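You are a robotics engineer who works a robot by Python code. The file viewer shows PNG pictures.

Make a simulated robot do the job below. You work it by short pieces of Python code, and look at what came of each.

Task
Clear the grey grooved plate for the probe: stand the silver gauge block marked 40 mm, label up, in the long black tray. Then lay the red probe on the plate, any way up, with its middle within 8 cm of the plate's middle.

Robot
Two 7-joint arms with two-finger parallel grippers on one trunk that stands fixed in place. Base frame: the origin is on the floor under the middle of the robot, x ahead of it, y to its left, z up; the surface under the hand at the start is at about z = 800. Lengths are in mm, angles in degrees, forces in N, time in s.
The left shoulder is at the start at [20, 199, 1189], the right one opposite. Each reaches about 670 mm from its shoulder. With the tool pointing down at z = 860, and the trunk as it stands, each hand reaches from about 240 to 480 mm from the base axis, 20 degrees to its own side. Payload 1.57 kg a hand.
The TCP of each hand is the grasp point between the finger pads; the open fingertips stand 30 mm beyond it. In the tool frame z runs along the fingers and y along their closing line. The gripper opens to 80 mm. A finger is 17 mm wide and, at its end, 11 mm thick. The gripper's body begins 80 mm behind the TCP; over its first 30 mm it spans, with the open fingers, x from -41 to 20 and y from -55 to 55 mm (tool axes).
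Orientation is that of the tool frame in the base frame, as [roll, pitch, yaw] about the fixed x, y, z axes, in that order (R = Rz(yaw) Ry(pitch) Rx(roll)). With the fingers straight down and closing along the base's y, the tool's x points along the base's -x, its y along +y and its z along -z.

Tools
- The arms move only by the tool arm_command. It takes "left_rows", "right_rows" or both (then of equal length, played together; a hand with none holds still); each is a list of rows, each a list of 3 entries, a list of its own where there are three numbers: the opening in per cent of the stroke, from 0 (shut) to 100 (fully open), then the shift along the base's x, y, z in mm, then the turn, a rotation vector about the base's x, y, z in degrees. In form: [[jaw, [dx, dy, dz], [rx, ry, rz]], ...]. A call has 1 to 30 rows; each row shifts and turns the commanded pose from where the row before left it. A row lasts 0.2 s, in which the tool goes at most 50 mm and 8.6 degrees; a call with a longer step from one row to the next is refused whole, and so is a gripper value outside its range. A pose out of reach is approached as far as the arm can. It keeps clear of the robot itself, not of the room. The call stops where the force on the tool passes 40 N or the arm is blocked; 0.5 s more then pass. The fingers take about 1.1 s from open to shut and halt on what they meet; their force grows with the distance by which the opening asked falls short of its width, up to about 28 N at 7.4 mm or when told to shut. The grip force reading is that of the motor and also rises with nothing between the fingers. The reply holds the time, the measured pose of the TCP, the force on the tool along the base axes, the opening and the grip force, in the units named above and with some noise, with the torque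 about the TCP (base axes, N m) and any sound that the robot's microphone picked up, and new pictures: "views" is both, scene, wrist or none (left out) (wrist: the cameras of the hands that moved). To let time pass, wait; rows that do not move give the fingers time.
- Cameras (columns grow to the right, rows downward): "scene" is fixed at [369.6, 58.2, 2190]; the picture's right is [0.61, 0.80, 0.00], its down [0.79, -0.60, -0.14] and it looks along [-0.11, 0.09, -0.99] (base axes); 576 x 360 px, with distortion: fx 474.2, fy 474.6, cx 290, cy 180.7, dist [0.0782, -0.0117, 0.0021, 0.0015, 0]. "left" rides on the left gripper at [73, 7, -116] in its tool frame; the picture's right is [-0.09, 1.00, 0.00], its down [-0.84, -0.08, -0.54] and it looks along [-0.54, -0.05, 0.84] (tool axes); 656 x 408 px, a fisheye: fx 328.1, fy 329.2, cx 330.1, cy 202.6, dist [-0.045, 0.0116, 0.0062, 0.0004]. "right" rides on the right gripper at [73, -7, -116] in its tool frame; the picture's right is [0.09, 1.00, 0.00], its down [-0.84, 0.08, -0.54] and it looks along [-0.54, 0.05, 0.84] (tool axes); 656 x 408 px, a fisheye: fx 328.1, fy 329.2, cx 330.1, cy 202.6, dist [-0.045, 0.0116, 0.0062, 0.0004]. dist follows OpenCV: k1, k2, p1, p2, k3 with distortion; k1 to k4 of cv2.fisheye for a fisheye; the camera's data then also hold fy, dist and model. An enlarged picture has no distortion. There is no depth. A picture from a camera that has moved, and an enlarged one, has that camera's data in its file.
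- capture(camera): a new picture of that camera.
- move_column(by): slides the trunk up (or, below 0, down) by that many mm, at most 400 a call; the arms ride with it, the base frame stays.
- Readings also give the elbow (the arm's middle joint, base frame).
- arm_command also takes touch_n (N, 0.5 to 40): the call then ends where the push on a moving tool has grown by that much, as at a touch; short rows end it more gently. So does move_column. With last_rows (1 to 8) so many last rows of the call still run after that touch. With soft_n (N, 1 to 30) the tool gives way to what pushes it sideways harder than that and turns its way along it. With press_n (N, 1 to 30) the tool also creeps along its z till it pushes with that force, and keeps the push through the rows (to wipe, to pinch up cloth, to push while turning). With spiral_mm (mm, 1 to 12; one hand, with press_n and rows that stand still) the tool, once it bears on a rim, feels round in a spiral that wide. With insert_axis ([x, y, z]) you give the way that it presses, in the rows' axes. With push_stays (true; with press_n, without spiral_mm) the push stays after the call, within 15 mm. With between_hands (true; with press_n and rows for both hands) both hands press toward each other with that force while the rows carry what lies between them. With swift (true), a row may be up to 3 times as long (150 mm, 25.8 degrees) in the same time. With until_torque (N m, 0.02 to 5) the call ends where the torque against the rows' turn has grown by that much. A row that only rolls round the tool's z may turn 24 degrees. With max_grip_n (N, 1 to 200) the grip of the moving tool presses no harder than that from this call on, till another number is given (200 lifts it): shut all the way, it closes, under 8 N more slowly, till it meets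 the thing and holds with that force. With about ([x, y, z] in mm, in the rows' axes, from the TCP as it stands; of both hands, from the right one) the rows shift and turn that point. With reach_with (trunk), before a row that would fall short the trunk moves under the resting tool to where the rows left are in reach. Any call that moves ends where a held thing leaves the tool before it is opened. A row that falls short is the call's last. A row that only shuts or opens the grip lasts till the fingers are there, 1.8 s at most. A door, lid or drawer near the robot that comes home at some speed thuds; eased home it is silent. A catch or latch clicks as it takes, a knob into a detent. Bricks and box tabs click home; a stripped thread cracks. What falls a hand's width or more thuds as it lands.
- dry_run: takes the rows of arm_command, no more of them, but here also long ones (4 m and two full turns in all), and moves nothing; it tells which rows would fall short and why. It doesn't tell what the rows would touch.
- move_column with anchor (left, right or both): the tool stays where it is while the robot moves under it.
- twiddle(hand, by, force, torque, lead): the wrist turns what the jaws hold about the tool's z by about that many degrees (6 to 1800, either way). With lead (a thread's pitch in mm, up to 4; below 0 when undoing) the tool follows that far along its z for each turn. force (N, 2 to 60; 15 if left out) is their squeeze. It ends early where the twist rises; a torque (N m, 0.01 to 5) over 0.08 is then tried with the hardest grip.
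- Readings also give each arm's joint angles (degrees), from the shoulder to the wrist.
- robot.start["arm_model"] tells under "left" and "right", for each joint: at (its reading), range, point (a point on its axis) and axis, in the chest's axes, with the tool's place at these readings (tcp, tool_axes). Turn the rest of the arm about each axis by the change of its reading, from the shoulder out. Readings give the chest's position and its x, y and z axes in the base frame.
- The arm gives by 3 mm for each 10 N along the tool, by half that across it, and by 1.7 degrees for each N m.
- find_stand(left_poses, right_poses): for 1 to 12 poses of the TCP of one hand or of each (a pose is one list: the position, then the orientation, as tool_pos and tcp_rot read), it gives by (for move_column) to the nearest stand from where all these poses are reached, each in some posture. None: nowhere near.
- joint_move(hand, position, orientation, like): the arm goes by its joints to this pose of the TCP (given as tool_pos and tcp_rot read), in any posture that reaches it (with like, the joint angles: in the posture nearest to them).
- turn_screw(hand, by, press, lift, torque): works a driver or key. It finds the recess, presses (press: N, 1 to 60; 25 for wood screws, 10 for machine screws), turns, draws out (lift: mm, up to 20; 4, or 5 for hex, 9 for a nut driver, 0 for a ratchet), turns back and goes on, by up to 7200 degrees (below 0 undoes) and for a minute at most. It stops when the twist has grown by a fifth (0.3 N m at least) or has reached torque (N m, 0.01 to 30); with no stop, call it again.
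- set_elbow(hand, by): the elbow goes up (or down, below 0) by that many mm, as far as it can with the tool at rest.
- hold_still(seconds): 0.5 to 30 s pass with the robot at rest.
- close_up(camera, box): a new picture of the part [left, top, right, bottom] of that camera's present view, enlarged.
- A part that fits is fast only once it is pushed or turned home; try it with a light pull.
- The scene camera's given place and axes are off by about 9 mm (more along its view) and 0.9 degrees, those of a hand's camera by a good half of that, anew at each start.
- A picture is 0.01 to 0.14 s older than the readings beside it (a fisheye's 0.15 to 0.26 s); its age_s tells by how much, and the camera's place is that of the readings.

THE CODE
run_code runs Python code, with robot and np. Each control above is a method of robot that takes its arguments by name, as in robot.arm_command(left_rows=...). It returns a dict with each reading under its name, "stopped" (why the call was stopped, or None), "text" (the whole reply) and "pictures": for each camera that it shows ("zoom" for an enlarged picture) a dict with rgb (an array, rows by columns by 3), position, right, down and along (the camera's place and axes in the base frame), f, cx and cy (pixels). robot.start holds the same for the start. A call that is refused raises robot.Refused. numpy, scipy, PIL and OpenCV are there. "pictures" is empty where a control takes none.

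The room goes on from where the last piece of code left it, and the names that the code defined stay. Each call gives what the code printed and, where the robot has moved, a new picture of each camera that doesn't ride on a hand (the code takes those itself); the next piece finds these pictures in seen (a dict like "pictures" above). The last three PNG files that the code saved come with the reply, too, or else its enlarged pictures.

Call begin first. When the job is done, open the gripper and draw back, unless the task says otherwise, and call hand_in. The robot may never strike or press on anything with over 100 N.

Request:
begin()

```text
The code runs in /workdir/runs/start0.
clock: 0.0
left_tool_pos: [224.8, 323.8, 1010.3]
left_tcp_rot: [-180.0, 0.0, -180.0]
left_ft_force: [0.5, -0.1, -0.3]
left_torque: [-0.02, 0.0, 0.02]
left_width: 79.8
left_finger_force: 0.0
left_joint angles: [-7.5, 82.8, 20.2, 130.4, 92.7, -104.3, 39.0]
left_elbow: [42.2, 437.0, 1165.8]
right_tool_pos: [348.0, 28.0, 1046.1]
right_tcp_rot: [-180.0, 0.0, -180.0]
right_ft_force: [-0.1, 0.2, 0.4]
right_torque: [0.0, -0.02, 0.03]
right_width: 80.0
right_finger_force: 0.0
right_joint angles: [92.4, -0.7, -76.9, 71.8, -91.8, 103.1, -107.4]
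right_elbow: [259.3, -171.0, 1203.5]
trunk travel left (down, up): [-564.0, 676.0]
chest position: [-0.5, 0.3, 1187.9]
chest axes: [[1.0, 0.0, 0.0], [0.0, 1.0, 0.0], [0.0, 0.0, 1.0]]
at 0 s; pictures: scene
```

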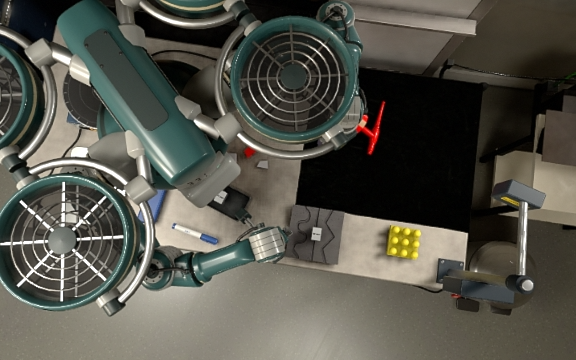

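```python
from PIL import Image
import cv2, json
def save(p,name,scale=1):
    im=Image.fromarray(p['rgb'] if isinstance(p,dict) else p)
    if scale!=1: im=im.resize((int(im.width*scale),int(im.height*scale)),Image.LANCZOS)
    im.save(name)
print(robot.start.keys())
print({k:v for k,v in robot.start.items() if k not in('pictures','text')})
r=robot.capture(camera='scene'); P0=r['pictures']['scene']; save(P0,'s.png',2)
print({k:v for k,v in P0.items() if k!='rgb'})
r=robot.capture(camera='left'); L0=r['pictures']['left']; save(L0,'l.png',1.5)
print({k:v for k,v in L0.items() if k!='rgb'})
r=robot.capture(camera='right'); R0=r['pictures']['right']; save(R0,'r.png',1.5)
print({k:v for k,v in R0.items() if k!='rgb'})
```

```text
dict_keys(['stopped', 'text', 'clock', 'left_tool_pos', 'left_tcp_rot', 'left_ft_force', 'left_torque', 'left_width', 'left_finger_force', 'left_joint angles', 'left_elbow', 'right_tool_pos', 'right_tcp_rot', 'right_ft_force', 'right_torque', 'right_width', 'right_finger_force', 'right_joint angles', 'right_elbow', 'trunk travel left (down, up)', 'chest position', 'chest axes', 'pictures', 'arm_model'])
{'stopped': None, 'clock': 0.0, 'left_tool_pos': [224.8, 323.8, 1010.3], 'left_tcp_rot': [-180.0, 0.0, -180.0], 'left_ft_force': [0.5, -0.1, -0.3], 'left_torque': [-0.02, 0.0, 0.02], 'left_width': 79.8, 'left_finger_force': 0.0, 'left_joint angles': [-7.5, 82.8, 20.2, 130.4, 92.7, -104.3, 39.0], 'left_elbow': [42.2, 437.0, 1165.8], 'right_tool_pos': [348.0, 28.0, 1046.1], 'right_tcp_rot': [-180.0, 0.0, -180.0], 'right_ft_force': [-0.1, 0.2, 0.4], 'right_torque': [0.0, -0.02, 0.03], 'right_width': 80.0, 'right_finger_force': 0.0, 'right_joint angles': [92.4, -0.7, -76.9, 71.8, -91.8, 103.1, -107.4], 'right_elbow': [259.3, -171.0, 1203.5], 'trunk travel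 left (down, up)': [-564.0, 676.0], 'chest position': [-0.5, 0.3, 1187.9], 'chest axes': [[1.0, 0.0, 0.0], [0.0, 1.0, 0.0], [0.0, 0.0, 1.0]], 'arm_model': {'left': {'at': [-7.52, 82.77, 20.24, 130.41, 92.72, -104.28, 39.0], 'range': [[-66.0, 170.0], [-23.0, 147.0], [-147.0, 147.0], [2.0, 144.0], [-164.0, 164.0], [-115.0, 115.0], [-172.0, 172.0]], 'point': [[20.0, 137.8, 0.0], [20.0, 198.9, 0.0], [18.8, 270.1, -9.0], [41.6, 437.4, -24.2], [111.1, 414.8, -5.5], [224.1, 323.2, 31.5], [224.1, 323.2, -23.5]], 'axis': [[0.0, -1.0, 0.0], [0.9914, 0.0, -0.1309], [0.0165, -0.992, 0.1248], [0.2212, -0.1181, -0.9681], [-0.7531, 0.61, -0.2465], [-0.6294, -0.7771, 0.0001], [0.0002, 0.0, 1.0]], 'slides': [False, False, False, False, False, False, False], 'tcp': [224.1, 323.2, -178.5], 'tool_axes': [[-1.0, 0.0, 0.0002], [0.0, 1.0, 0.0], [-0.0002, 0.0, -1.0]]}, 'right': {'at': [92.42, -0.72, -76.93, 71.78, -91.79, 103.14, -107.42], 'range': [[-66.0, 170.0], [-23.0, 147.0], [-147.0, 147.0], [2.0, 144.0], [-164.0, 164.0], [-115.0, 115.0], [-172.0, 172.0]], 'point': [[20.0, -137.8, 0.0], [20.0, -198.9, 0.0], [91.7, -198.0, 3.0], [258.4, -170.4, 16.0], [304.1, -112.4, 31.3], [347.9, 27.0, 65.4], [347.9, 27.0, 10.4]], 'axis': [[0.0, -1.0, 0.0], [0.0423, 0.0, -0.9991], [0.999, 0.0125, 0.0423], [-0.0383, -0.2261, 0.9733], [0.2917, 0.9291, 0.2273], [-0.9541, 0.2996, -0.0001], [0.0001, -0.0001, -1.0]], 'slides': [False, False, False, False, False, False, False], 'tcp': [347.9, 27.0, -144.6], 'tool_axes': [[-1.0, 0.0003, -0.0001], [0.0003, 1.0, -0.0001], [0.0001, -0.0001, -1.0]]}}}
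{'position': array([ 369.6,   58.2, 2190. ]), 'right': array([0.6052, 0.7961, 0.    ]), 'down': array([ 0.7881, -0.5991, -0.1414]), 'along': array([-0.1126,  0.0856, -0.99  ]), 'f': 474.2, 'cx': 290.0, 'cy': 180.7, 'fy': 474.6, 'dist': array([ 0.0782, -0.0117,  0.0021,  0.0015,  0.    ]), 'model': 'radial', 'age_s': 0.047}
{'position': array([ 150.3,  330.5, 1127.3]), 'right': array([ 9.190e-02,  9.957e-01, -2.000e-04]), 'down': array([ 0.8374, -0.0772,  0.5411]), 'along': array([ 0.5388, -0.0499, -0.841 ]), 'f': 328.1, 'cx': 330.1, 'cy': 202.6, 'fy': 329.2, 'dist': array([-0.045 ,  0.0116,  0.0062,  0.0004]), 'model': 'fisheye', 'age_s': 0.227}
{'position': array([ 274.3,   20.6, 1161.1]), 'right': array([-9.170e-02,  9.958e-01,  7.000e-04]), 'down': array([0.8372, 0.0767, 0.5416]), 'along': array([ 0.5393,  0.0503, -0.8406]), 'f': 328.1, 'cx': 330.1, 'cy': 202.6, 'fy': 329.2, 'dist': array([-0.045 ,  0.0116,  0.0062,  0.0004]), 'model': 'fisheye', 'age_s': 0.202}
at 0 s; pictures: s.png, l.png, r.png
```

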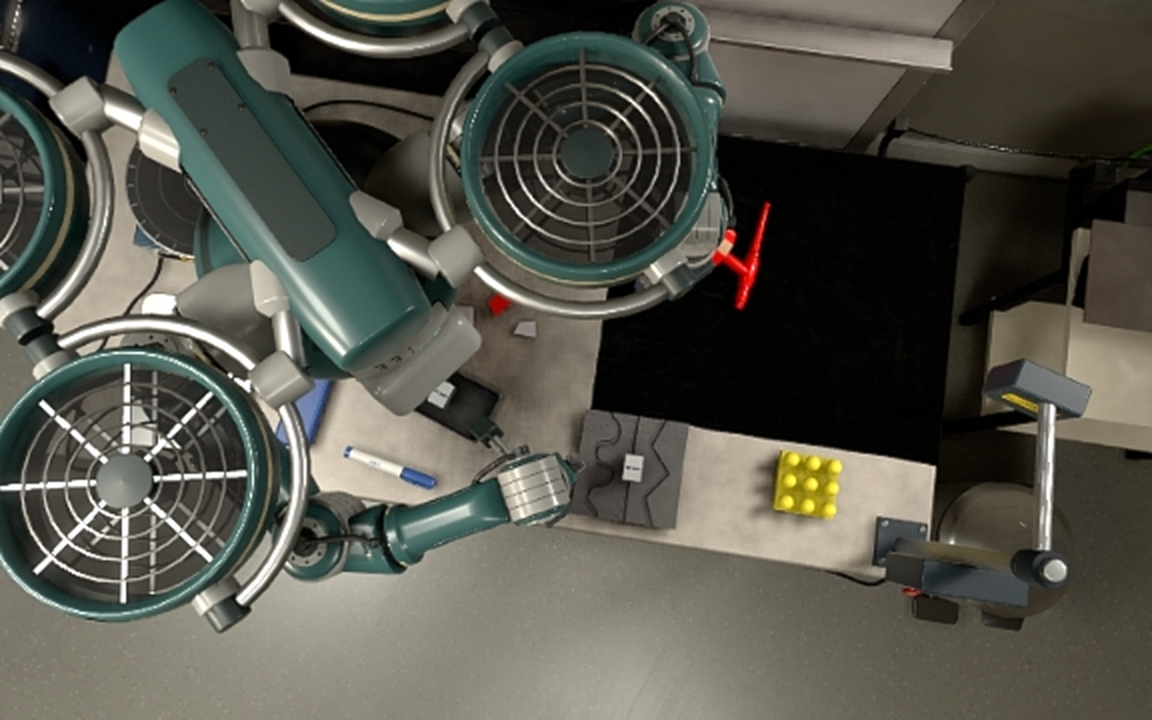

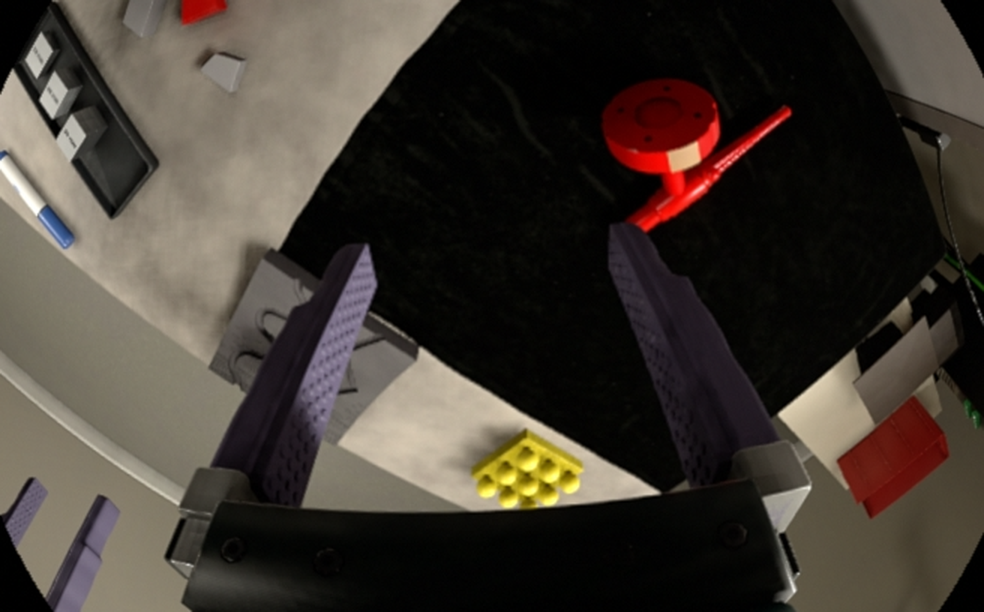

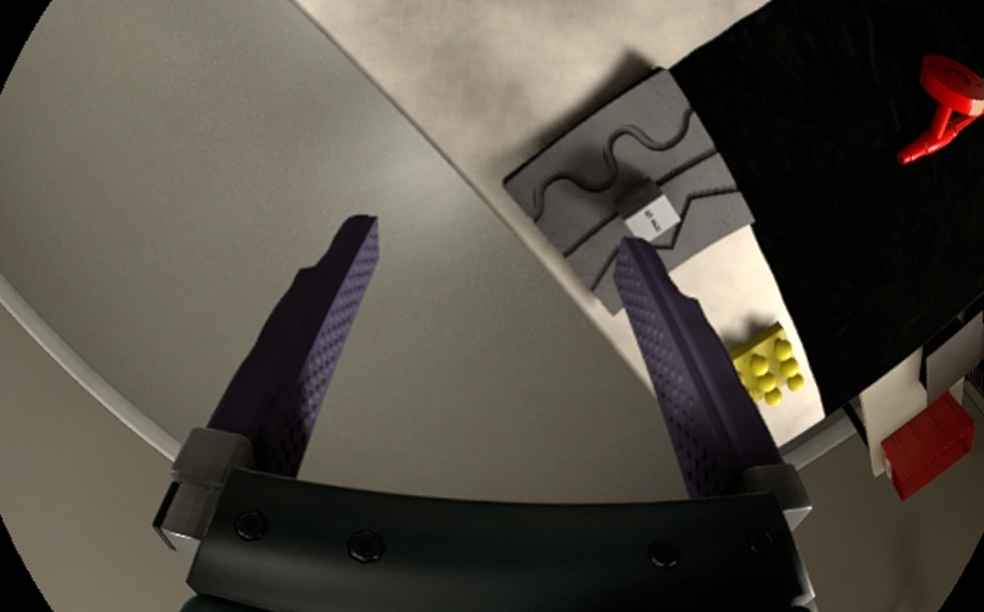

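```python
def ray(p,u,v):
    K=np.array([[p['f'],0,p['cx']],[0,p.get('fy',p['f']),p['cy']],[0,0,1.]])
    pt=np.array([[[u,v]]],float)
    m=p.get('model')
    if m=='fisheye': n=cv2.fisheye.undistortPoints(pt,K,np.array(p['dist'],float))[0,0]
    elif m=='radial': n=cv2.undistortPoints(pt,K,np.array(p['dist'],float))[0,0]
    else: n=np.array([(u-p['cx'])/p['f'],(v-p['cy'])/p.get('fy',p['f'])])
    d=n[0]*np.array(p['right'])+n[1]*np.array(p['down'])+np.array(p['along'])
    return np.array(p['position'],float),d/np.linalg.norm(d)
def hit(p,u,v,z=800,s=1):
    o,d=ray(p,(u+.5)/s-.5,(v+.5)/s-.5); return np.round(o+d*(z-o[2])/d[2],1)
def proj(p,X):
    X=np.atleast_2d(np.array(X,float))-np.array(p['position'])
    c=np.stack([X@p['right'],X@p['down'],X@p['along']],1)
    K=np.array([[p['f'],0,p['cx']],[0,p.get('fy',p['f']),p['cy']],[0,0,1.]])
    m=p.get('model')
    if m=='fisheye':
        r=np.hypot(c[:,0],c[:,1]); th=np.arctan2(r,c[:,2]); k=p['dist']
        td=th*(1+k[0]*th**2+k[1]*th**4+k[2]*th**6+k[3]*th**8)
        return np.stack([K[0,0]*td*c[:,0]/r+K[0,2],K[1,1]*td*c[:,1]/r+K[1,2]],1)
    d=np.array(p['dist'],float) if m=='radial' else np.zeros(5)
    return cv2.projectPoints(c,np.zeros(3),np.zeros(3),K,d)[0][:,0]
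def tri(obs):
    A=np.zeros((3,3));b=np.zeros(3);rs=[]
    for p,u,v,s in obs:
        o,d=ray(p,(u+.5)/s-.5,(v+.5)/s-.5); M=np.eye(3)-np.outer(d,d);A+=M;b+=M@o;rs.append((o,M))
    X=np.linalg.solve(A,b); return np.round(X,1),[round(float(np.linalg.norm(M@(X-o))),1) for o,M in rs]
print('block',tri([(P0,633,467,2),(R0,652,217,1.5)]))
print('plate corners',[hit(P0,u,v,815,2) for u,v in[(588,409),(689,425),(676,529)]])
print('plate corners R',[hit(R0,u,v,815,1.5) for u,v in[(504,183),(667,69),(755,222),(615,315)]])
print('plate corner tri',tri([(P0,588,409,2),(R0,667,69,1.5),(L0,271,250,1.5)]),tri([(P0,689,425,2),(R0,755,222,1.5),(L0,418,345,1.5)]))
print('tray',[hit(L0,u,v,810,1.5) for u,v in[(158,163),(113,217),(50,3)]])
print('probe',tri([(P0,767,204,2),(L0,788,110,1.5)]),tri([(P0,739,307,2),(R0,902,158,1.5)]))
print('flange',tri([(L0,659,114,1.5),(R0,957,76,1.5)]))
z=robot.close_up(camera='scene',box=[270,190,366,280]); save(z['pictures']['zoom'],'a.png')
z=robot.close_up(camera='left',box=[0,0,150,170]); save(z['pictures']['zoom'],'b.png')
z=robot.close_up(camera='left',box=[380,30,550,170]); save(z['pictures']['zoom'],'c.png')
```

```text
block (array([382.4, 138.9, 866.8]), [3.5, 3.5])
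plate corners [array([274.8, 144. , 815. ]), array([381.6, 246.3, 815. ]), array([486.3, 140. , 815. ])]
plate corners R [array([390.3,  37.9, 815. ]), array([286.9, 145.1, 815. ]), array([394.2, 252.6, 815. ]), array([498. , 145.8, 815. ])]
plate corner tri (array([282.1, 145. , 818. ]), [7.2, 4.8, 3.2]) (array([384.9, 246.6, 820.2]), [3.4, 7.2, 4.2])
tray [array([197.1,  57.7, 810. ]), array([231.1, -17.9, 810. ]), array([ 23.9, -30. , 810. ])]
probe (array([198.8, 532.1, 829.6]), [6.9, 6.9]) (array([293.9, 412. , 813.1]), [4.7, 4.7])
flange (array([204.1, 420.6, 848.9]), [2.0, 2.0])
at 0 s; pictures: a.png, b.png, c.png
```

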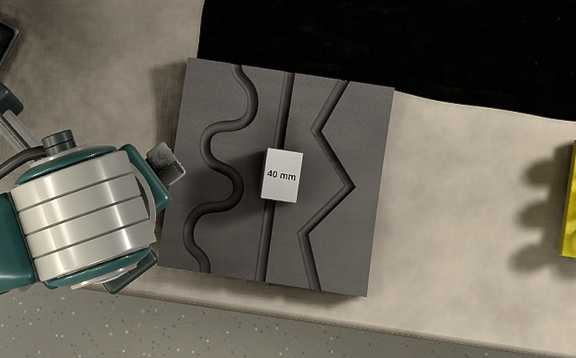

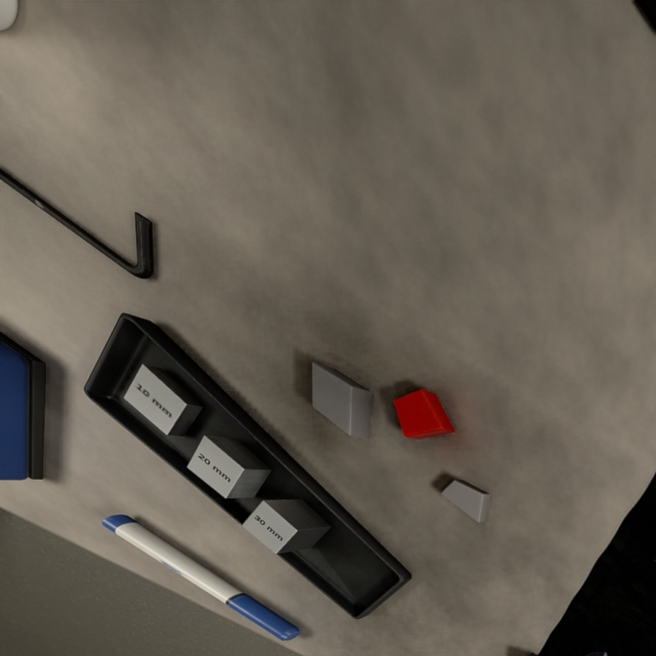

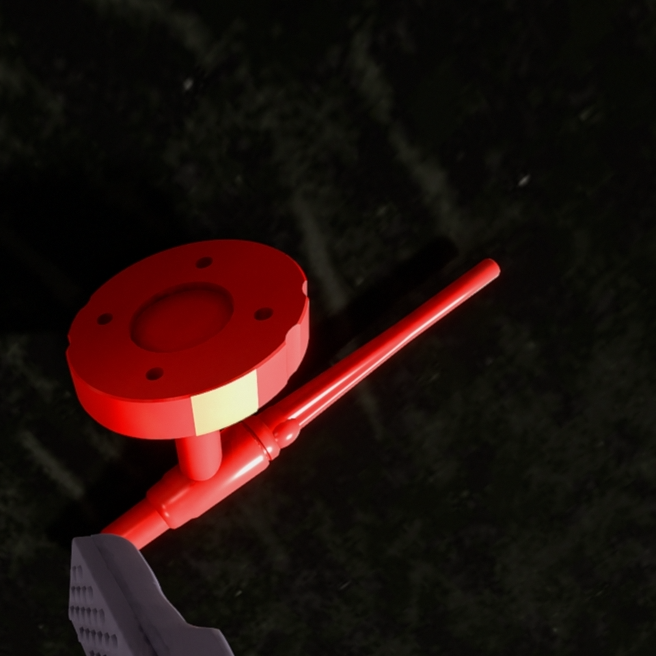

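```python
from scipy.spatial.transform import Rotation as Rot
def ori(psi): return [180,0,((180+psi+180)%360)-180]
for hand in('left','right'):
    for psi in(-135,-90,-45,0,45,90,135,180):
        out=[]
        for pos in([385,142,865],[190,5,850],[240,440,850]):
            r=robot.find_stand(**{hand+'_poses':[pos+ori(psi)]})
            out.append(r.get('by',r['text']))
        print(hand,psi,out)
print(r)
```

```text
left -135 [-100.0, 100.0, 0.0]
left -90 [-100.0, 100.0, 0.0]
left -45 [-100.0, 100.0, 0.0]
left 0 [-100.0, 100.0, 0.0]
left 45 [-100.0, 100.0, 0.0]
left 90 [-100.0, 100.0, 0.0]
left 135 [-100.0, 100.0, 0.0]
left 180 [-100.0, 100.0, 0.0]
right -135 [None, 100.0, None]
right -90 [None, 100.0, None]
right -45 [None, 100.0, None]
right 0 [None, 100.0, None]
right 45 [None, 100.0, None]
right 90 [None, 100.0, None]
right 135 [None, 100.0, None]
right 180 [None, 100.0, None]
{'stopped': None, 'text': 'by: None', 'by': None, 'pictures': {}}
at 0 s; pictures: scene
```

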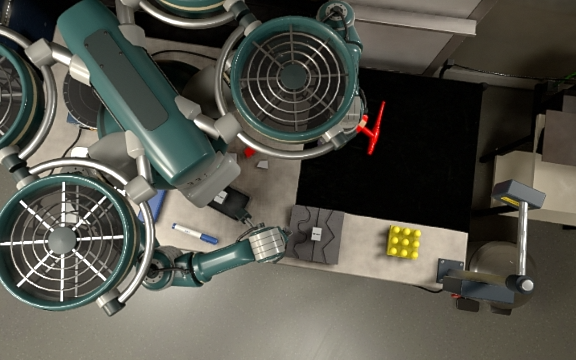

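```python
ST=dict(robot.start)
def upd(r):
    for k,v in r.items():
        if k not in('pictures',): ST[k]=v
    return r
def Rm(rpy): return Rot.from_euler('xyz',rpy,degrees=True)
def Rpsi(psi): return Rm(ori(psi))
def pose(h): return np.array(ST[h+'_tool_pos'],float),Rm(ST[h+'_tcp_rot'])
JAW={'left':100,'right':100}
def mkrows(h,pos=None,R=None,jaw=None,step=30,astep=7,n=None,frm=None):
    p0,R0_=frm if frm else pose(h)
    d=np.zeros(3) if pos is None else np.array(pos,float)-p0
    rv=np.zeros(3) if R is None else (R*R0_.inv()).as_rotvec(degrees=True)
    n=n or int(max(1,np.ceil(np.linalg.norm(d)/step),np.ceil(np.linalg.norm(rv)/astep)))
    j=JAW[h] if jaw is None else jaw
    return [[float(j),(d/n).tolist(),(rv/n).tolist()] for _ in range(n)]
def show(h):
    print(h,'t',ST['clock'],'pos',ST[h+'_tool_pos'],'rot',ST[h+'_tcp_rot'],'F',ST[h+'_ft_force'],'T',ST[h+'_torque'],'w',ST[h+'_width'],'gf',ST[h+'_finger_force'],'\n   q',ST[h+'_joint angles'],'elb',ST[h+'_elbow'],'chest',ST['chest position'],'stopped',ST['stopped'])
def go(h,pos=None,R=None,jaw=None,step=30,astep=7,n=None,verbose=False,**kw):
    rows=mkrows(h,pos,R,jaw,step,astep,n)
    if jaw is not None: JAW[h]=jaw
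    for i in range(0,len(rows),30):
        r=upd(robot.arm_command(**{h+'_rows':rows[i:i+30]},**kw))
        if r['stopped']: break
    show(h)
    if verbose or r['stopped'] or 'sound' in r['text'] or 'short' in r['text']: print(r['text'])
    return r
def dry(h,pos=None,R=None,**kw):
    r=robot.dry_run(**{h+'_rows':mkrows(h,pos,R,**kw)}); print(h,pos,r['text']); return r
def cap(c,name=None,s=1.5):
    p=robot.capture(camera=c)['pictures'][c]
    if name: save(p,name,s)
    return p
def zoom(c,box,name):
    p=robot.close_up(camera=c,box=[int(b) for b in box])['pictures']['zoom']; save(p,name); return p
dry('right',[260,-50,980],Rpsi(90))
dry('right',[260,-50,980],Rpsi(135))
dry('right',[250,-300,1050],Rpsi(0))
dry('left',[385,142,865],Rpsi(-45))
dry('left',[385,142,865],Rpsi(45))
dry('left',[190,5,850],Rpsi(-63))
dry('left',[190,5,850],Rpsi(27))
dry('left',[190,5,850],Rpsi(117))
```

```text
right [260, -50, 980] right hand would fall short: row 13 (row 13: joint 7 at its end (1 is at the shoulder); short by 6.0 mm and 4.0 degrees; another posture of the arm reaches the last pose; with reach_with the robot looks for a place from which the rows are in reach)
right [260, -50, 980] right hand would fall short: row 13, 14, 15, 16, 17, 18, 19, 20 (row 13: joint 7 at its end (1 is at the shoulder); short by 6.0 mm and 7.0 degrees; another posture of the arm reaches the last pose; with reach_with the robot looks for a place from which the rows are in reach)
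right [250, -300, 1050] right hand would fall short: row 7, 8, 9, 10, 11, 12 (row 7: the arm would meet the robot's body; short by 27.0 mm and 0.0 degrees; the last pose is in reach with the trunk moved by 50.0 mm; with reach_with the robot looks for a place from which the rows are in reach)
left [385, 142, 865] every row is in reach
left [385, 142, 865] every row is in reach
left [190, 5, 850] left hand would fall short: row 9, 10, 11, 12 (row 9: the arm would meet the robot's body; short by 4.0 mm and 1.0 degrees; the last pose is in reach with the trunk moved by 100.0 mm; with reach_with the robot looks for a place from which the rows are in reach)
left [190, 5, 850] left hand would fall short: row 9, 10, 11, 12 (row 9: the arm would meet the robot's body; short by 25.0 mm and 2.0 degrees; the last pose is in reach with the trunk moved by 100.0 mm; with reach_with the robot looks for a place from which the rows are in reach)
left [190, 5, 850] left hand would fall short: row 9, 10, 11, 12, 13, 14, 15, 16, 17 (row 9: the arm would meet the robot's body; short by 9.0 mm and 3.0 degrees; the last pose is in reach with the trunk moved by 100.0 mm; with reach_with the robot looks for a place from which the rows are in reach)
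at 0 s; pictures: scene
```

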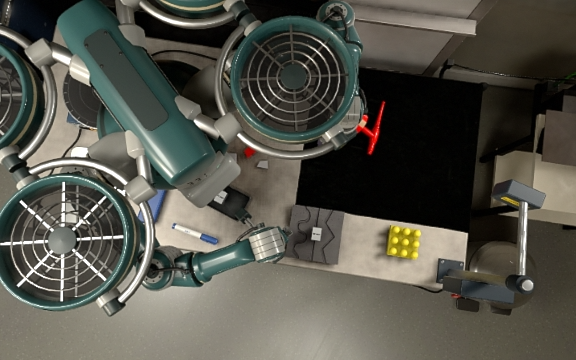

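```python
r=dry('right',[280,-60,990],Rpsi(70))
if 'every row' in r['text']:
    go('right',[280,-60,990],Rpsi(70),verbose=True)
    robot.hold_still(seconds=0.5)
    R1=cap('right','r.png')
```

```text
right [280, -60, 990] every row is in reach
right t 2.8 pos [278.2, -60.8, 988.8] rot [-179.9, -0.1, -109.9] F [-0.3, 0.6, -0.1] T [0.0, 0.01, 0.01] w 80.0 gf 0.1 
   q [84.8, 25.7, -82.2, 114.6, -92.0, 96.9, -161.7] elb [245.3, -281.7, 1173.2] chest [-0.5, 0.3, 1187.7] stopped None
clock: 2.8
left_tool_pos: [224.8, 323.9, 1010.3]
left_tcp_rot: [-180.0, 0.0, -180.0]
left_ft_force: [0.7, 0.4, -0.6]
left_torque: [-0.01, -0.01, -0.02]
left_width: 79.8
left_finger_force: 0.0
left_joint angles: [-7.5, 82.8, 20.3, 130.4, 92.8, -104.3, 39.0]
left_elbow: [43.3, 436.8, 1160.1]
right_tool_pos: [278.2, -60.8, 988.8]
right_tcp_rot: [-179.9, -0.1, -109.9]
right_ft_force: [-0.3, 0.6, -0.1]
right_torque: [0.0, 0.01, 0.01]
right_width: 80.0
right_finger_force: 0.1
right_joint angles: [84.8, 25.7, -82.2, 114.6, -92.0, 96.9, -161.7]
right_elbow: [245.3, -281.7, 1173.2]
right joints allow a turn about the tool's z of: [330.0, -10.0]
trunk travel left (down, up): [-564.0, 676.0]
chest position: [-0.5, 0.3, 1187.7]
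chest axes: [[1.0, 0.0, 0.0], [0.0, 1.0, 0.0001], [0.0, -0.0001, 1.0]]
at 3 s; pictures: scene, r.png
```

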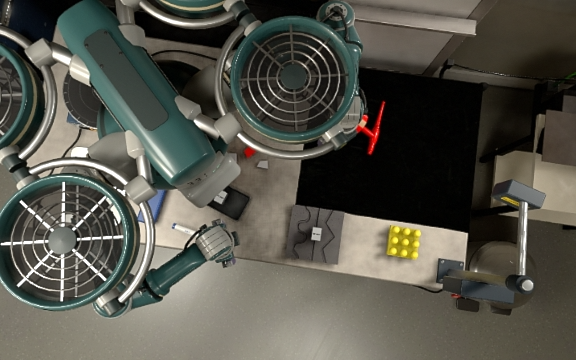

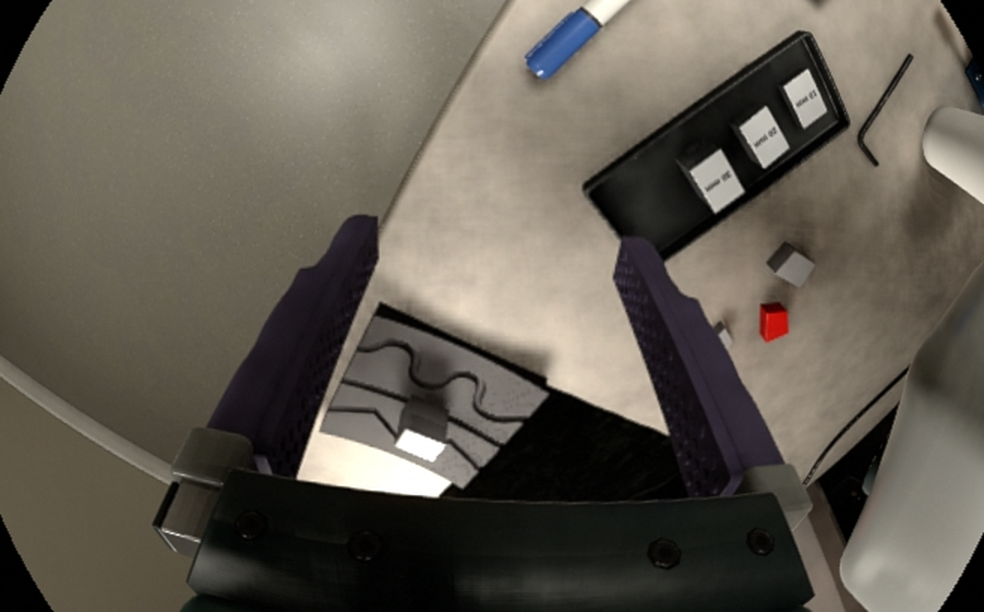

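```python
Z1=zoom('right',[370,10,590,190],'a.png')
r=dry('right',[250,20,980],Rpsi(70))
if 'every row' in r['text']:
    go('right',[250,20,980],Rpsi(70))
    robot.hold_still(seconds=0.5)
    R2=cap('right','r.png')
```

```text
right [250, 20, 980] every row is in reach
right t 4.3 pos [251.3, 21.0, 980.0] rot [-179.9, -0.2, -110.0] F [-0.7, 1.0, 0.1] T [0.0, 0.01, 0.01] w 80.0 gf 0.1 
   q [84.6, 6.3, -84.6, 105.9, -93.8, 96.3, -150.7] elb [262.2, -198.9, 1167.8] chest [-0.5, 0.2, 1187.7] stopped None
at 5 s; pictures: scene, a.png, r.png
```

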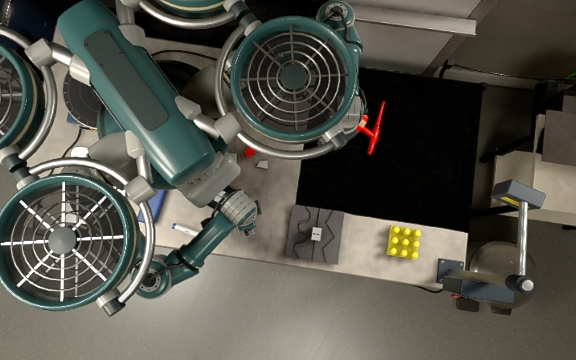

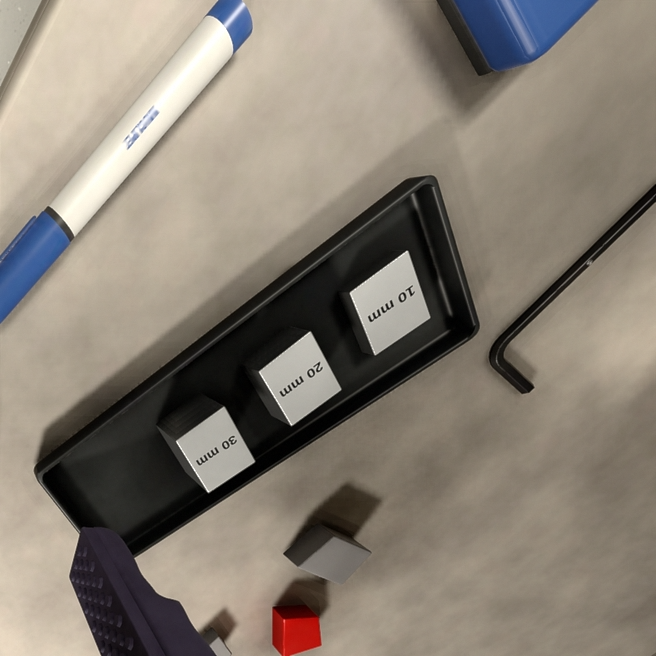

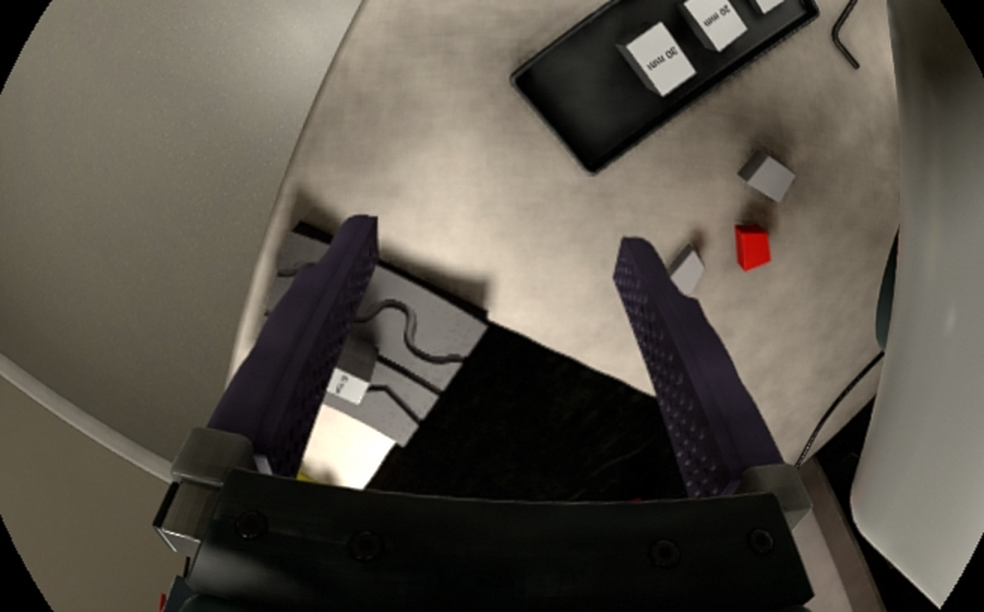

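```python
print('c1',tri([(R1,583,187,1.5),(R2,511,78,1.5),(Z1,35,468,1)]), tri([(R1,583,187,1.5),(R2,511,78,1.5),(L0,113,217,1.5)]))
print('c2',tri([(R2,593,174,1.5),(L0,158,163,1.5)]))
print('c3',tri([(R1,849,124,1.5),(R2,819,14,1.5)]))
print('30 top',tri([(R1,716,181,1.5),(R2,661,59,1.5)]),tri([(R1,716,181,1.5),(R2,661,59,1.5),(L0,72,136,1.5)]))
print('30 corner',tri([(R1,716,213,1.5),(R2,663,96,1.5)]),tri([(R1,744,192,1.5),(R2,696,72,1.5)]))
print('plate c',tri([(R1,549,392,1.5),(R2,487,325,1.5),(R0,667,69,1.5)]),tri([(R1,376,316,1.5),(R2,292,232,1.5),(R0,504,183,1.5)]))
print('40',tri([(R1,421,445,1.5),(R0,652,217,1.5)]))
def ortho(p,cx,cy,z,half=120,res=3,grid=20,gain=1.0):
    n=int(2*half*res)
    xs=cx+half-np.arange(n)/res  # rows: up = +x
    ys=cy+half-np.arange(n)/res  # cols: left = +y
    X,Y=np.meshgrid(xs,ys,indexing='ij')
    uv=proj(p,np.stack([X.ravel(),Y.ravel(),np.full(X.size,z)],1)).reshape(n,n,2).astype(np.float32)
    im=cv2.remap(p['rgb'],uv[...,0],uv[...,1],cv2.INTER_CUBIC)
    if gain!=1: im=(255*(im/255.)**(1/gain)).astype(np.uint8)
    im=np.ascontiguousarray(im)
    if grid:
        ov=im.copy()
        for x in range(int(np.ceil((cx-half)/grid))*grid,int(cx+half)+1,grid):
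            r=int(round((cx+half-x)*res)); cv2.line(ov,(0,r),(n,r),(0,255,255),1); cv2.putText(im,str(x),(2,r-2),0,0.4,(255,255,0),1);cv2.putText(ov,str(x),(2,r-2),0,0.4,(255,255,0),1)
        for y in range(int(np.ceil((cy-half)/grid))*grid,int(cy+half)+1,grid):
            c=int(round((cy+half-y)*res)); cv2.line(ov,(c,0),(c,n),(0,255,255),1); cv2.putText(im,str(y),(c+2,12),0,0.4,(255,255,0),1);cv2.putText(ov,str(y),(c+2,12),0,0.4,(255,255,0),1)
        im=cv2.addWeighted(im,0.75,ov,0.25,0)
    return im
save(np.hstack([ortho(R1,140,-20,820,gain=1.6),ortho(R2,140,-20,820,gain=1.6)]),'a.png')
```

```text
c1 (array([230.9, -15. , 795.4]), [0.2, 0.5, 0.3]) (array([231.6, -18.4, 808.7]), [1.7, 2.0, 0.6])
c2 (array([197.1,  54.1, 806. ]), [0.6, 0.6])
c3 (array([ 16.3, -32.3, 804.2]), [0.1, 0.1])
30 top (array([146.6, -13.1, 825.1]), [0.1, 0.1]) (array([148. , -14.7, 830.6]), [0.9, 1.0, 1.0])
30 corner (array([149.8,   7.8, 828.2]), [0.5, 0.5]) (array([127.7,  -3.4, 828.4]), [0.1, 0.1])
plate c (array([288.3, 147.5, 806.2]), [0.3, 1.7, 1.4]) (array([393.8,  37. , 812.9]), [1.4, 1.4, 2.8])
40 (array([394.6, 145.4, 843.3]), [1.1, 1.1])
at 5 s; pictures: a.png
```

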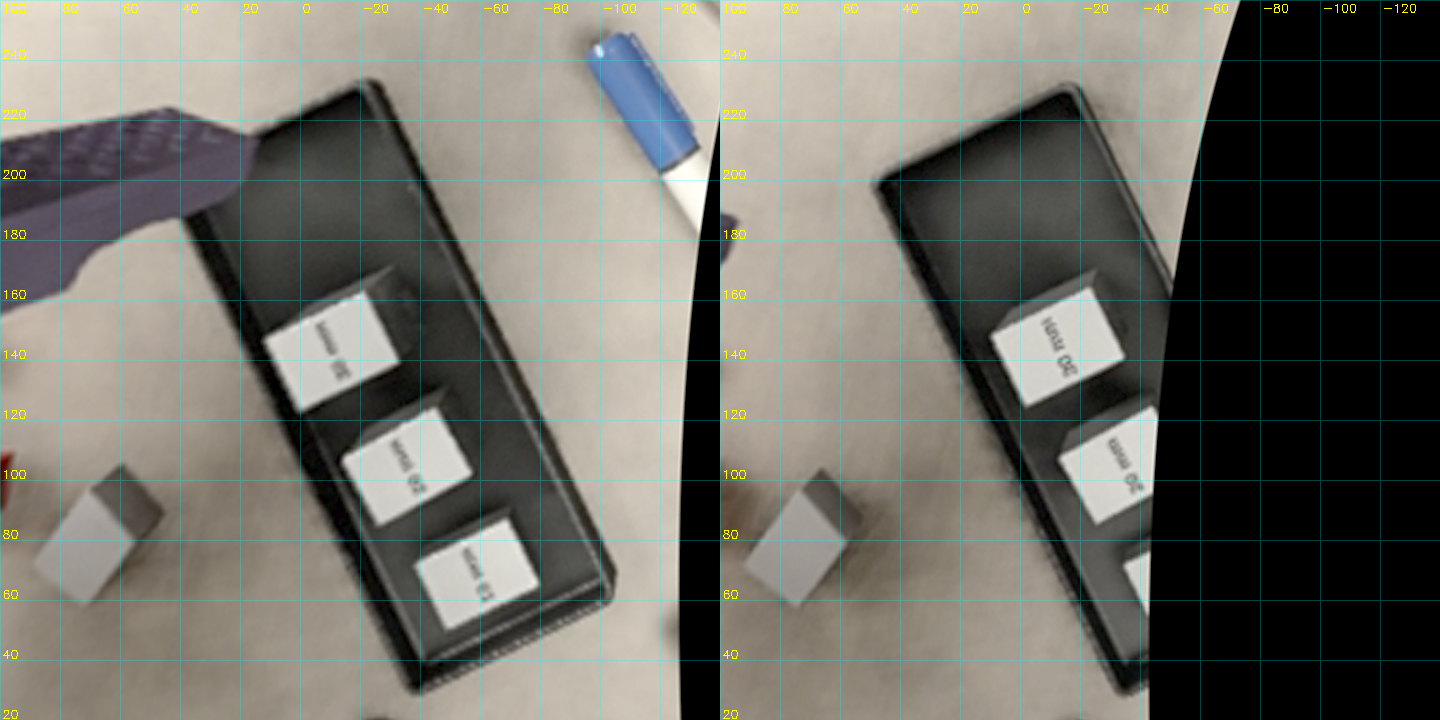

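```python
r=dry('right',[320,-170,1000],Rpsi(70))
if 'every row' in r['text']:
    go('right',[320,-170,1000],Rpsi(70))
    L0b=cap('left')
    r=dry('left',[390,143,960],Rpsi(45))
    if 'every row' in r['text']:
        go('left',[390,143,960],Rpsi(45))
        upd(robot.hold_still(seconds=0.5))
        L1=cap('left','l.png'); R3=cap('right','r.png')
```

```text
right [320, -170, 1000] right hand would fall short: row 6, 7 (row 6: joint 7 at its end (1 is at the shoulder); short by 27.0 mm and 1.0 degrees; another posture of the arm reaches the last pose; with reach_with the robot looks for a place from which the rows are in reach)
at 5 s; pictures: scene
```

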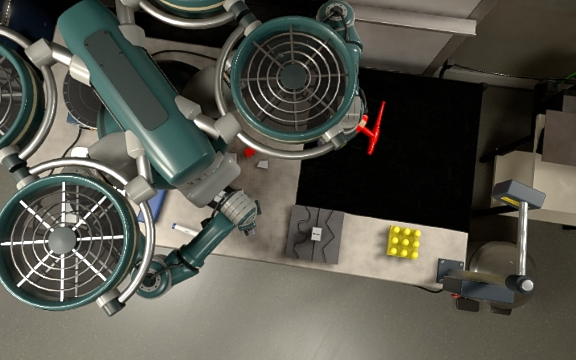

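```python
r=dry('right',[290,-190,990],Rpsi(40))
if 'every row' in r['text']:
    go('right',[290,-190,990],Rpsi(40))
    L0b=cap('left')
    r=dry('left',[390,143,960],Rpsi(45))
    if 'every row' in r['text']:
        go('left',[390,143,960],Rpsi(45))
        upd(robot.hold_still(seconds=0.5))
        L1=cap('left','l.png'); R3=cap('right','r.png')
```

```text
right [290, -190, 990] every row is in reach
right t 6.9 pos [290.4, -194.7, 990.6] rot [179.5, 0.4, -140.2] F [0.5, 0.3, 0.1] T [-0.02, 0.01, 0.03] w 80.0 gf 0.0 
   q [82.4, 56.2, -78.1, 121.2, -90.3, 96.4, -155.1] elb [171.8, -380.2, 1172.8] chest [-0.4, 0.4, 1187.7] stopped None
left [390, 143, 960] every row is in reach
left t 10.2 pos [391.3, 142.4, 957.5] rot [179.9, -0.1, -135.0] F [-0.7, 0.3, 0.2] T [0.0, 0.01, -0.02] w 79.8 gf 0.1 
   q [73.1, 29.2, -68.7, 84.2, 73.9, -101.0, 95.7] elb [234.3, 294.9, 1131.6] chest [-0.5, 0.2, 1188.2] stopped None
at 11 s; pictures: scene, l.png, r.png
```

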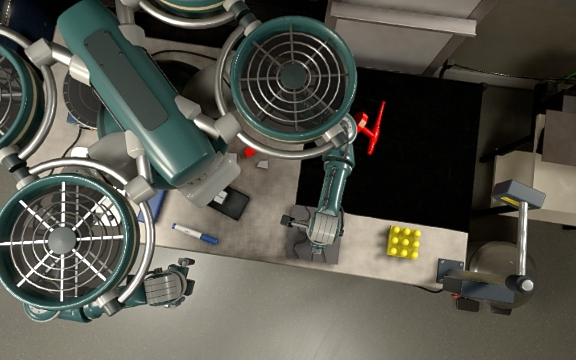

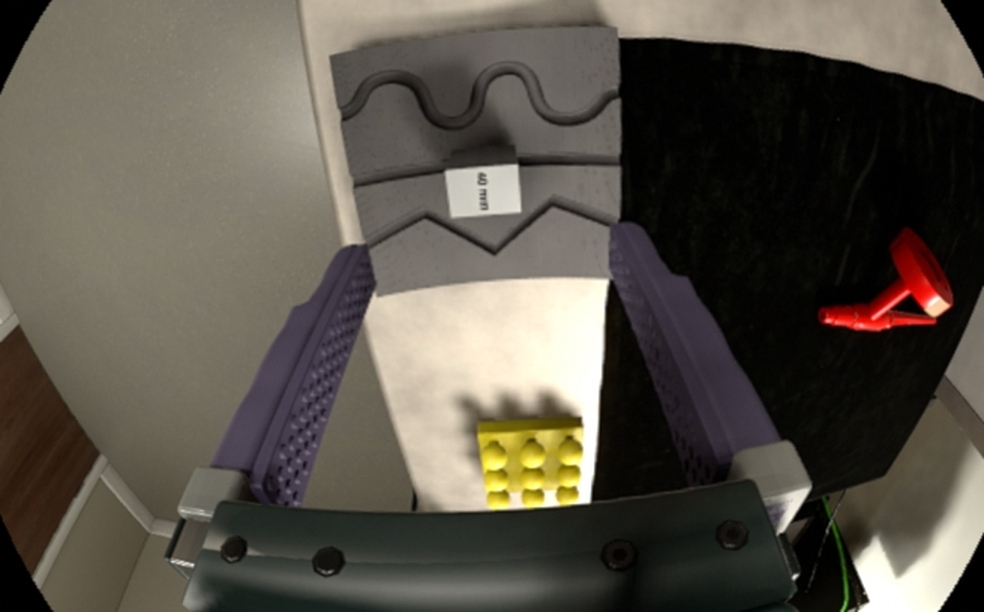

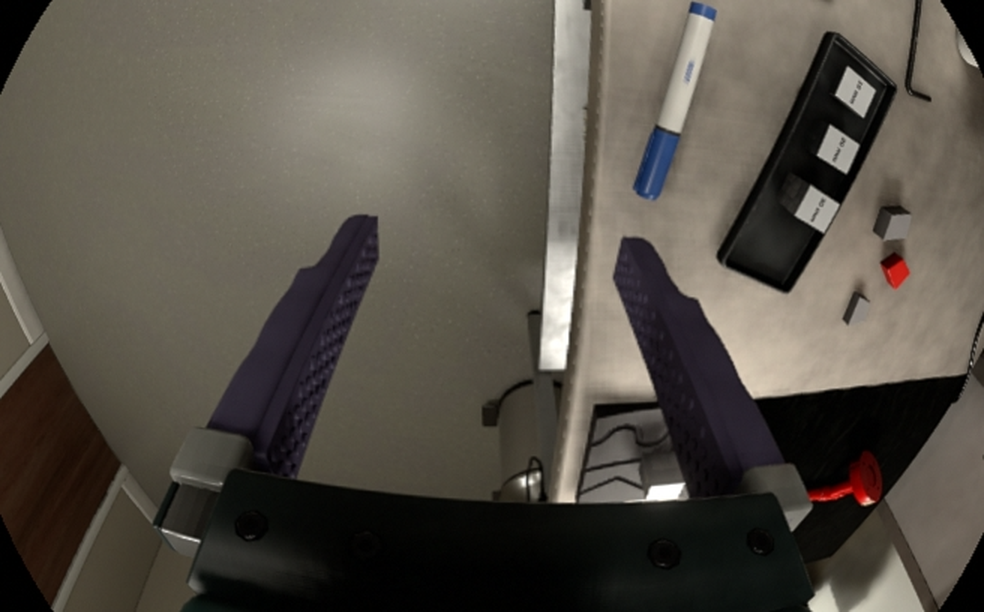

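```python
from scipy import ndimage as ndi
def topquad(p,u,v,thr=None,tol=28):
    g=cv2.GaussianBlur(p['rgb'],(0,0),0.7).astype(float).mean(2)
    ref=np.percentile(g[int(v)-8:int(v)+8,int(u)-8:int(u)+8],85)
    m=g>(thr or ref-tol)
    lab,_=ndi.label(m); 
    ids=lab[int(v)-10:int(v)+10,int(u)-10:int(u)+10]; i=np.bincount(ids[ids>0]).argmax()
    m=ndi.binary_fill_holes(lab==i)
    c=max(cv2.findContours(m.astype(np.uint8),cv2.RETR_EXTERNAL,cv2.CHAIN_APPROX_NONE)[0],key=len)[:,0]
    return c
def rect_at(p,c,z):
    pts=np.array([hit(p,a,b,z)[:2] for a,b in c],np.float32)
    return cv2.minAreaRect(pts)
Za=zoom('left',[270,80,380,170],'a.png')
go('left',[391,143,905],Rpsi(45))
upd(robot.hold_still(seconds=0.5))
L2=cap('left','l.png')
for p,(u,v) in((L1,(322,126)),(L2,proj(L2,[391,143,853])[0])):
    c=topquad(p,u,v)
    for z in(845,850,855,860): print(z,rect_at(p,c,z))
```

```text
left t 11.6 pos [390.2, 142.9, 906.1] rot [179.9, -0.2, -135.1] F [0.6, 0.1, 0.1] T [0.02, -0.02, -0.02] w 79.8 gf 0.0 
   q [68.7, 29.6, -73.4, 82.4, 71.1, -93.0, 94.5] elb [225.6, 294.5, 1113.8] chest [0.0, 0.8, 1187.2] stopped None
845 ((400.979736328125, 143.91336059570312), (24.456745147705078, 34.83427429199219), 44.405250549316406)
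850 ((399.57977294921875, 142.86312866210938), (23.960838317871094, 34.05663299560547), 44.39263916015625)
855 ((398.09478759765625, 141.80252075195312), (23.37277603149414, 33.340538024902344), 44.198665618896484)
860 ((396.7013244628906, 140.735107421875), (22.837852478027344, 32.571136474609375), 44.36106872558594)
845 ((400.3250732421875, 142.77499389648438), (24.324487686157227, 34.71894836425781), 45.0)
850 ((398.2821960449219, 141.400634765625), (23.678638458251953, 33.72175598144531), 44.47449493408203)
855 ((396.39697265625, 140.05535888671875), (23.02618408203125, 32.6673583984375), 44.56260681152344)
860 ((394.44097900390625, 138.75457763671875), (22.26468849182129, 31.74334144592285), 44.48380661010742)
at 12 s; pictures: scene, a.png, l.png
```

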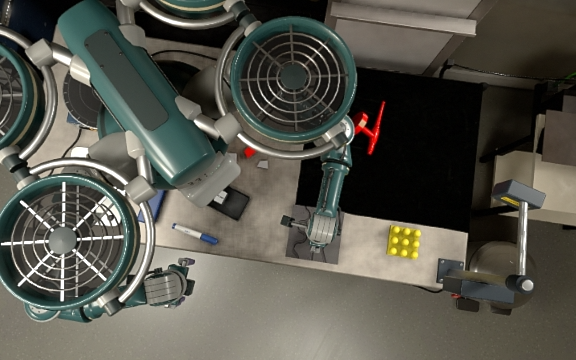

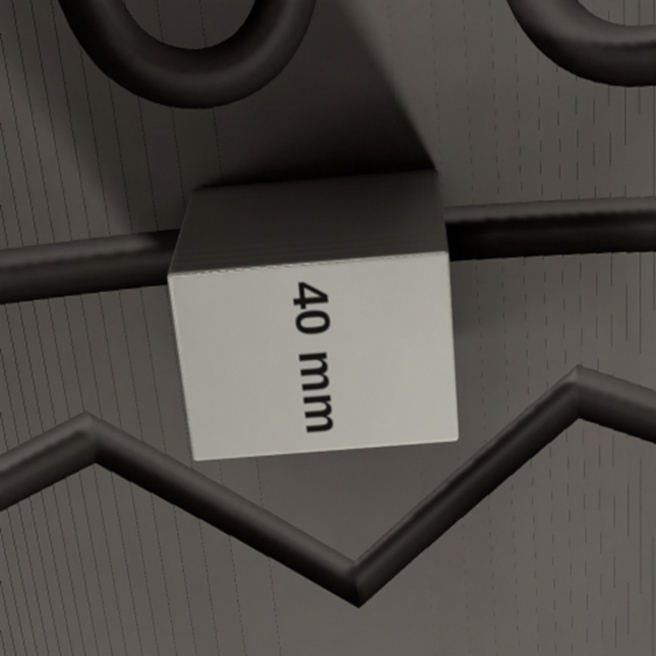

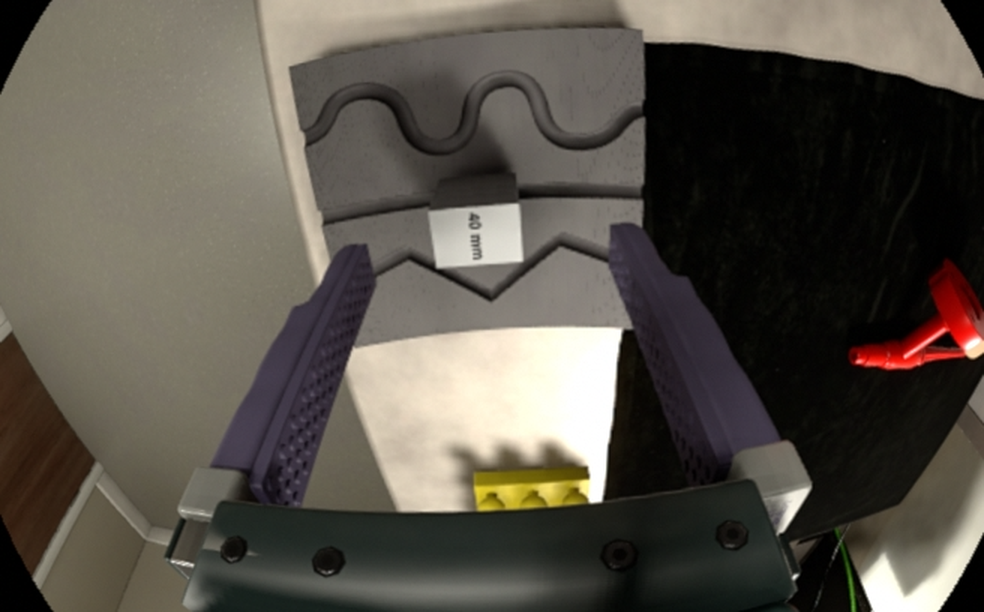

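```python
p,R=pose('left')
pts=[p+R.apply([x,y,z]) for y in(-40,40) for x in(-8.5,8.5) for z in(30,)]
print((proj(L2,pts)+.5)*1.5-.5)
Zf=zoom('left',[200,100,460,240],'a.png')
im=Zf['rgb'].copy()
for y in(-40,40):
  for x in(-8.5,0,8.5):
    for z in(30,20,10,0):
        u,v=proj(Zf,p+R.apply([x,y,z]))[0]; cv2.circle(im,(int(round(u)),int(round(v))),2,(0,255,0),-1)
save(im,'a.png',2)
print({k:v for k,v in Zf.items() if k!='rgb'})
print(tri([(L2,431,209,1.5),(L1,445,169,1.5),(R0,676,203,1.5)]))
```

```text
[[382.07546894 287.45350251]
 [371.9818994  244.11847683]
 [611.41025838 269.01025421]
 [612.39025413 223.72872192]]
{'position': array([ 332.3,   96. , 1021.8]), 'right': array([-0.6376,  0.7704,  0.0015]), 'down': array([0.6486, 0.5357, 0.5407]), 'along': array([ 0.4157,  0.3457, -0.8412]), 'f': 746.9, 'cx': 328.2, 'cy': 411.4, 'age_s': 0.221}
(array([352.7, 106.2, 968.8]), [2.6, 13.3, 13.7])
at 12 s; pictures: a.png
```

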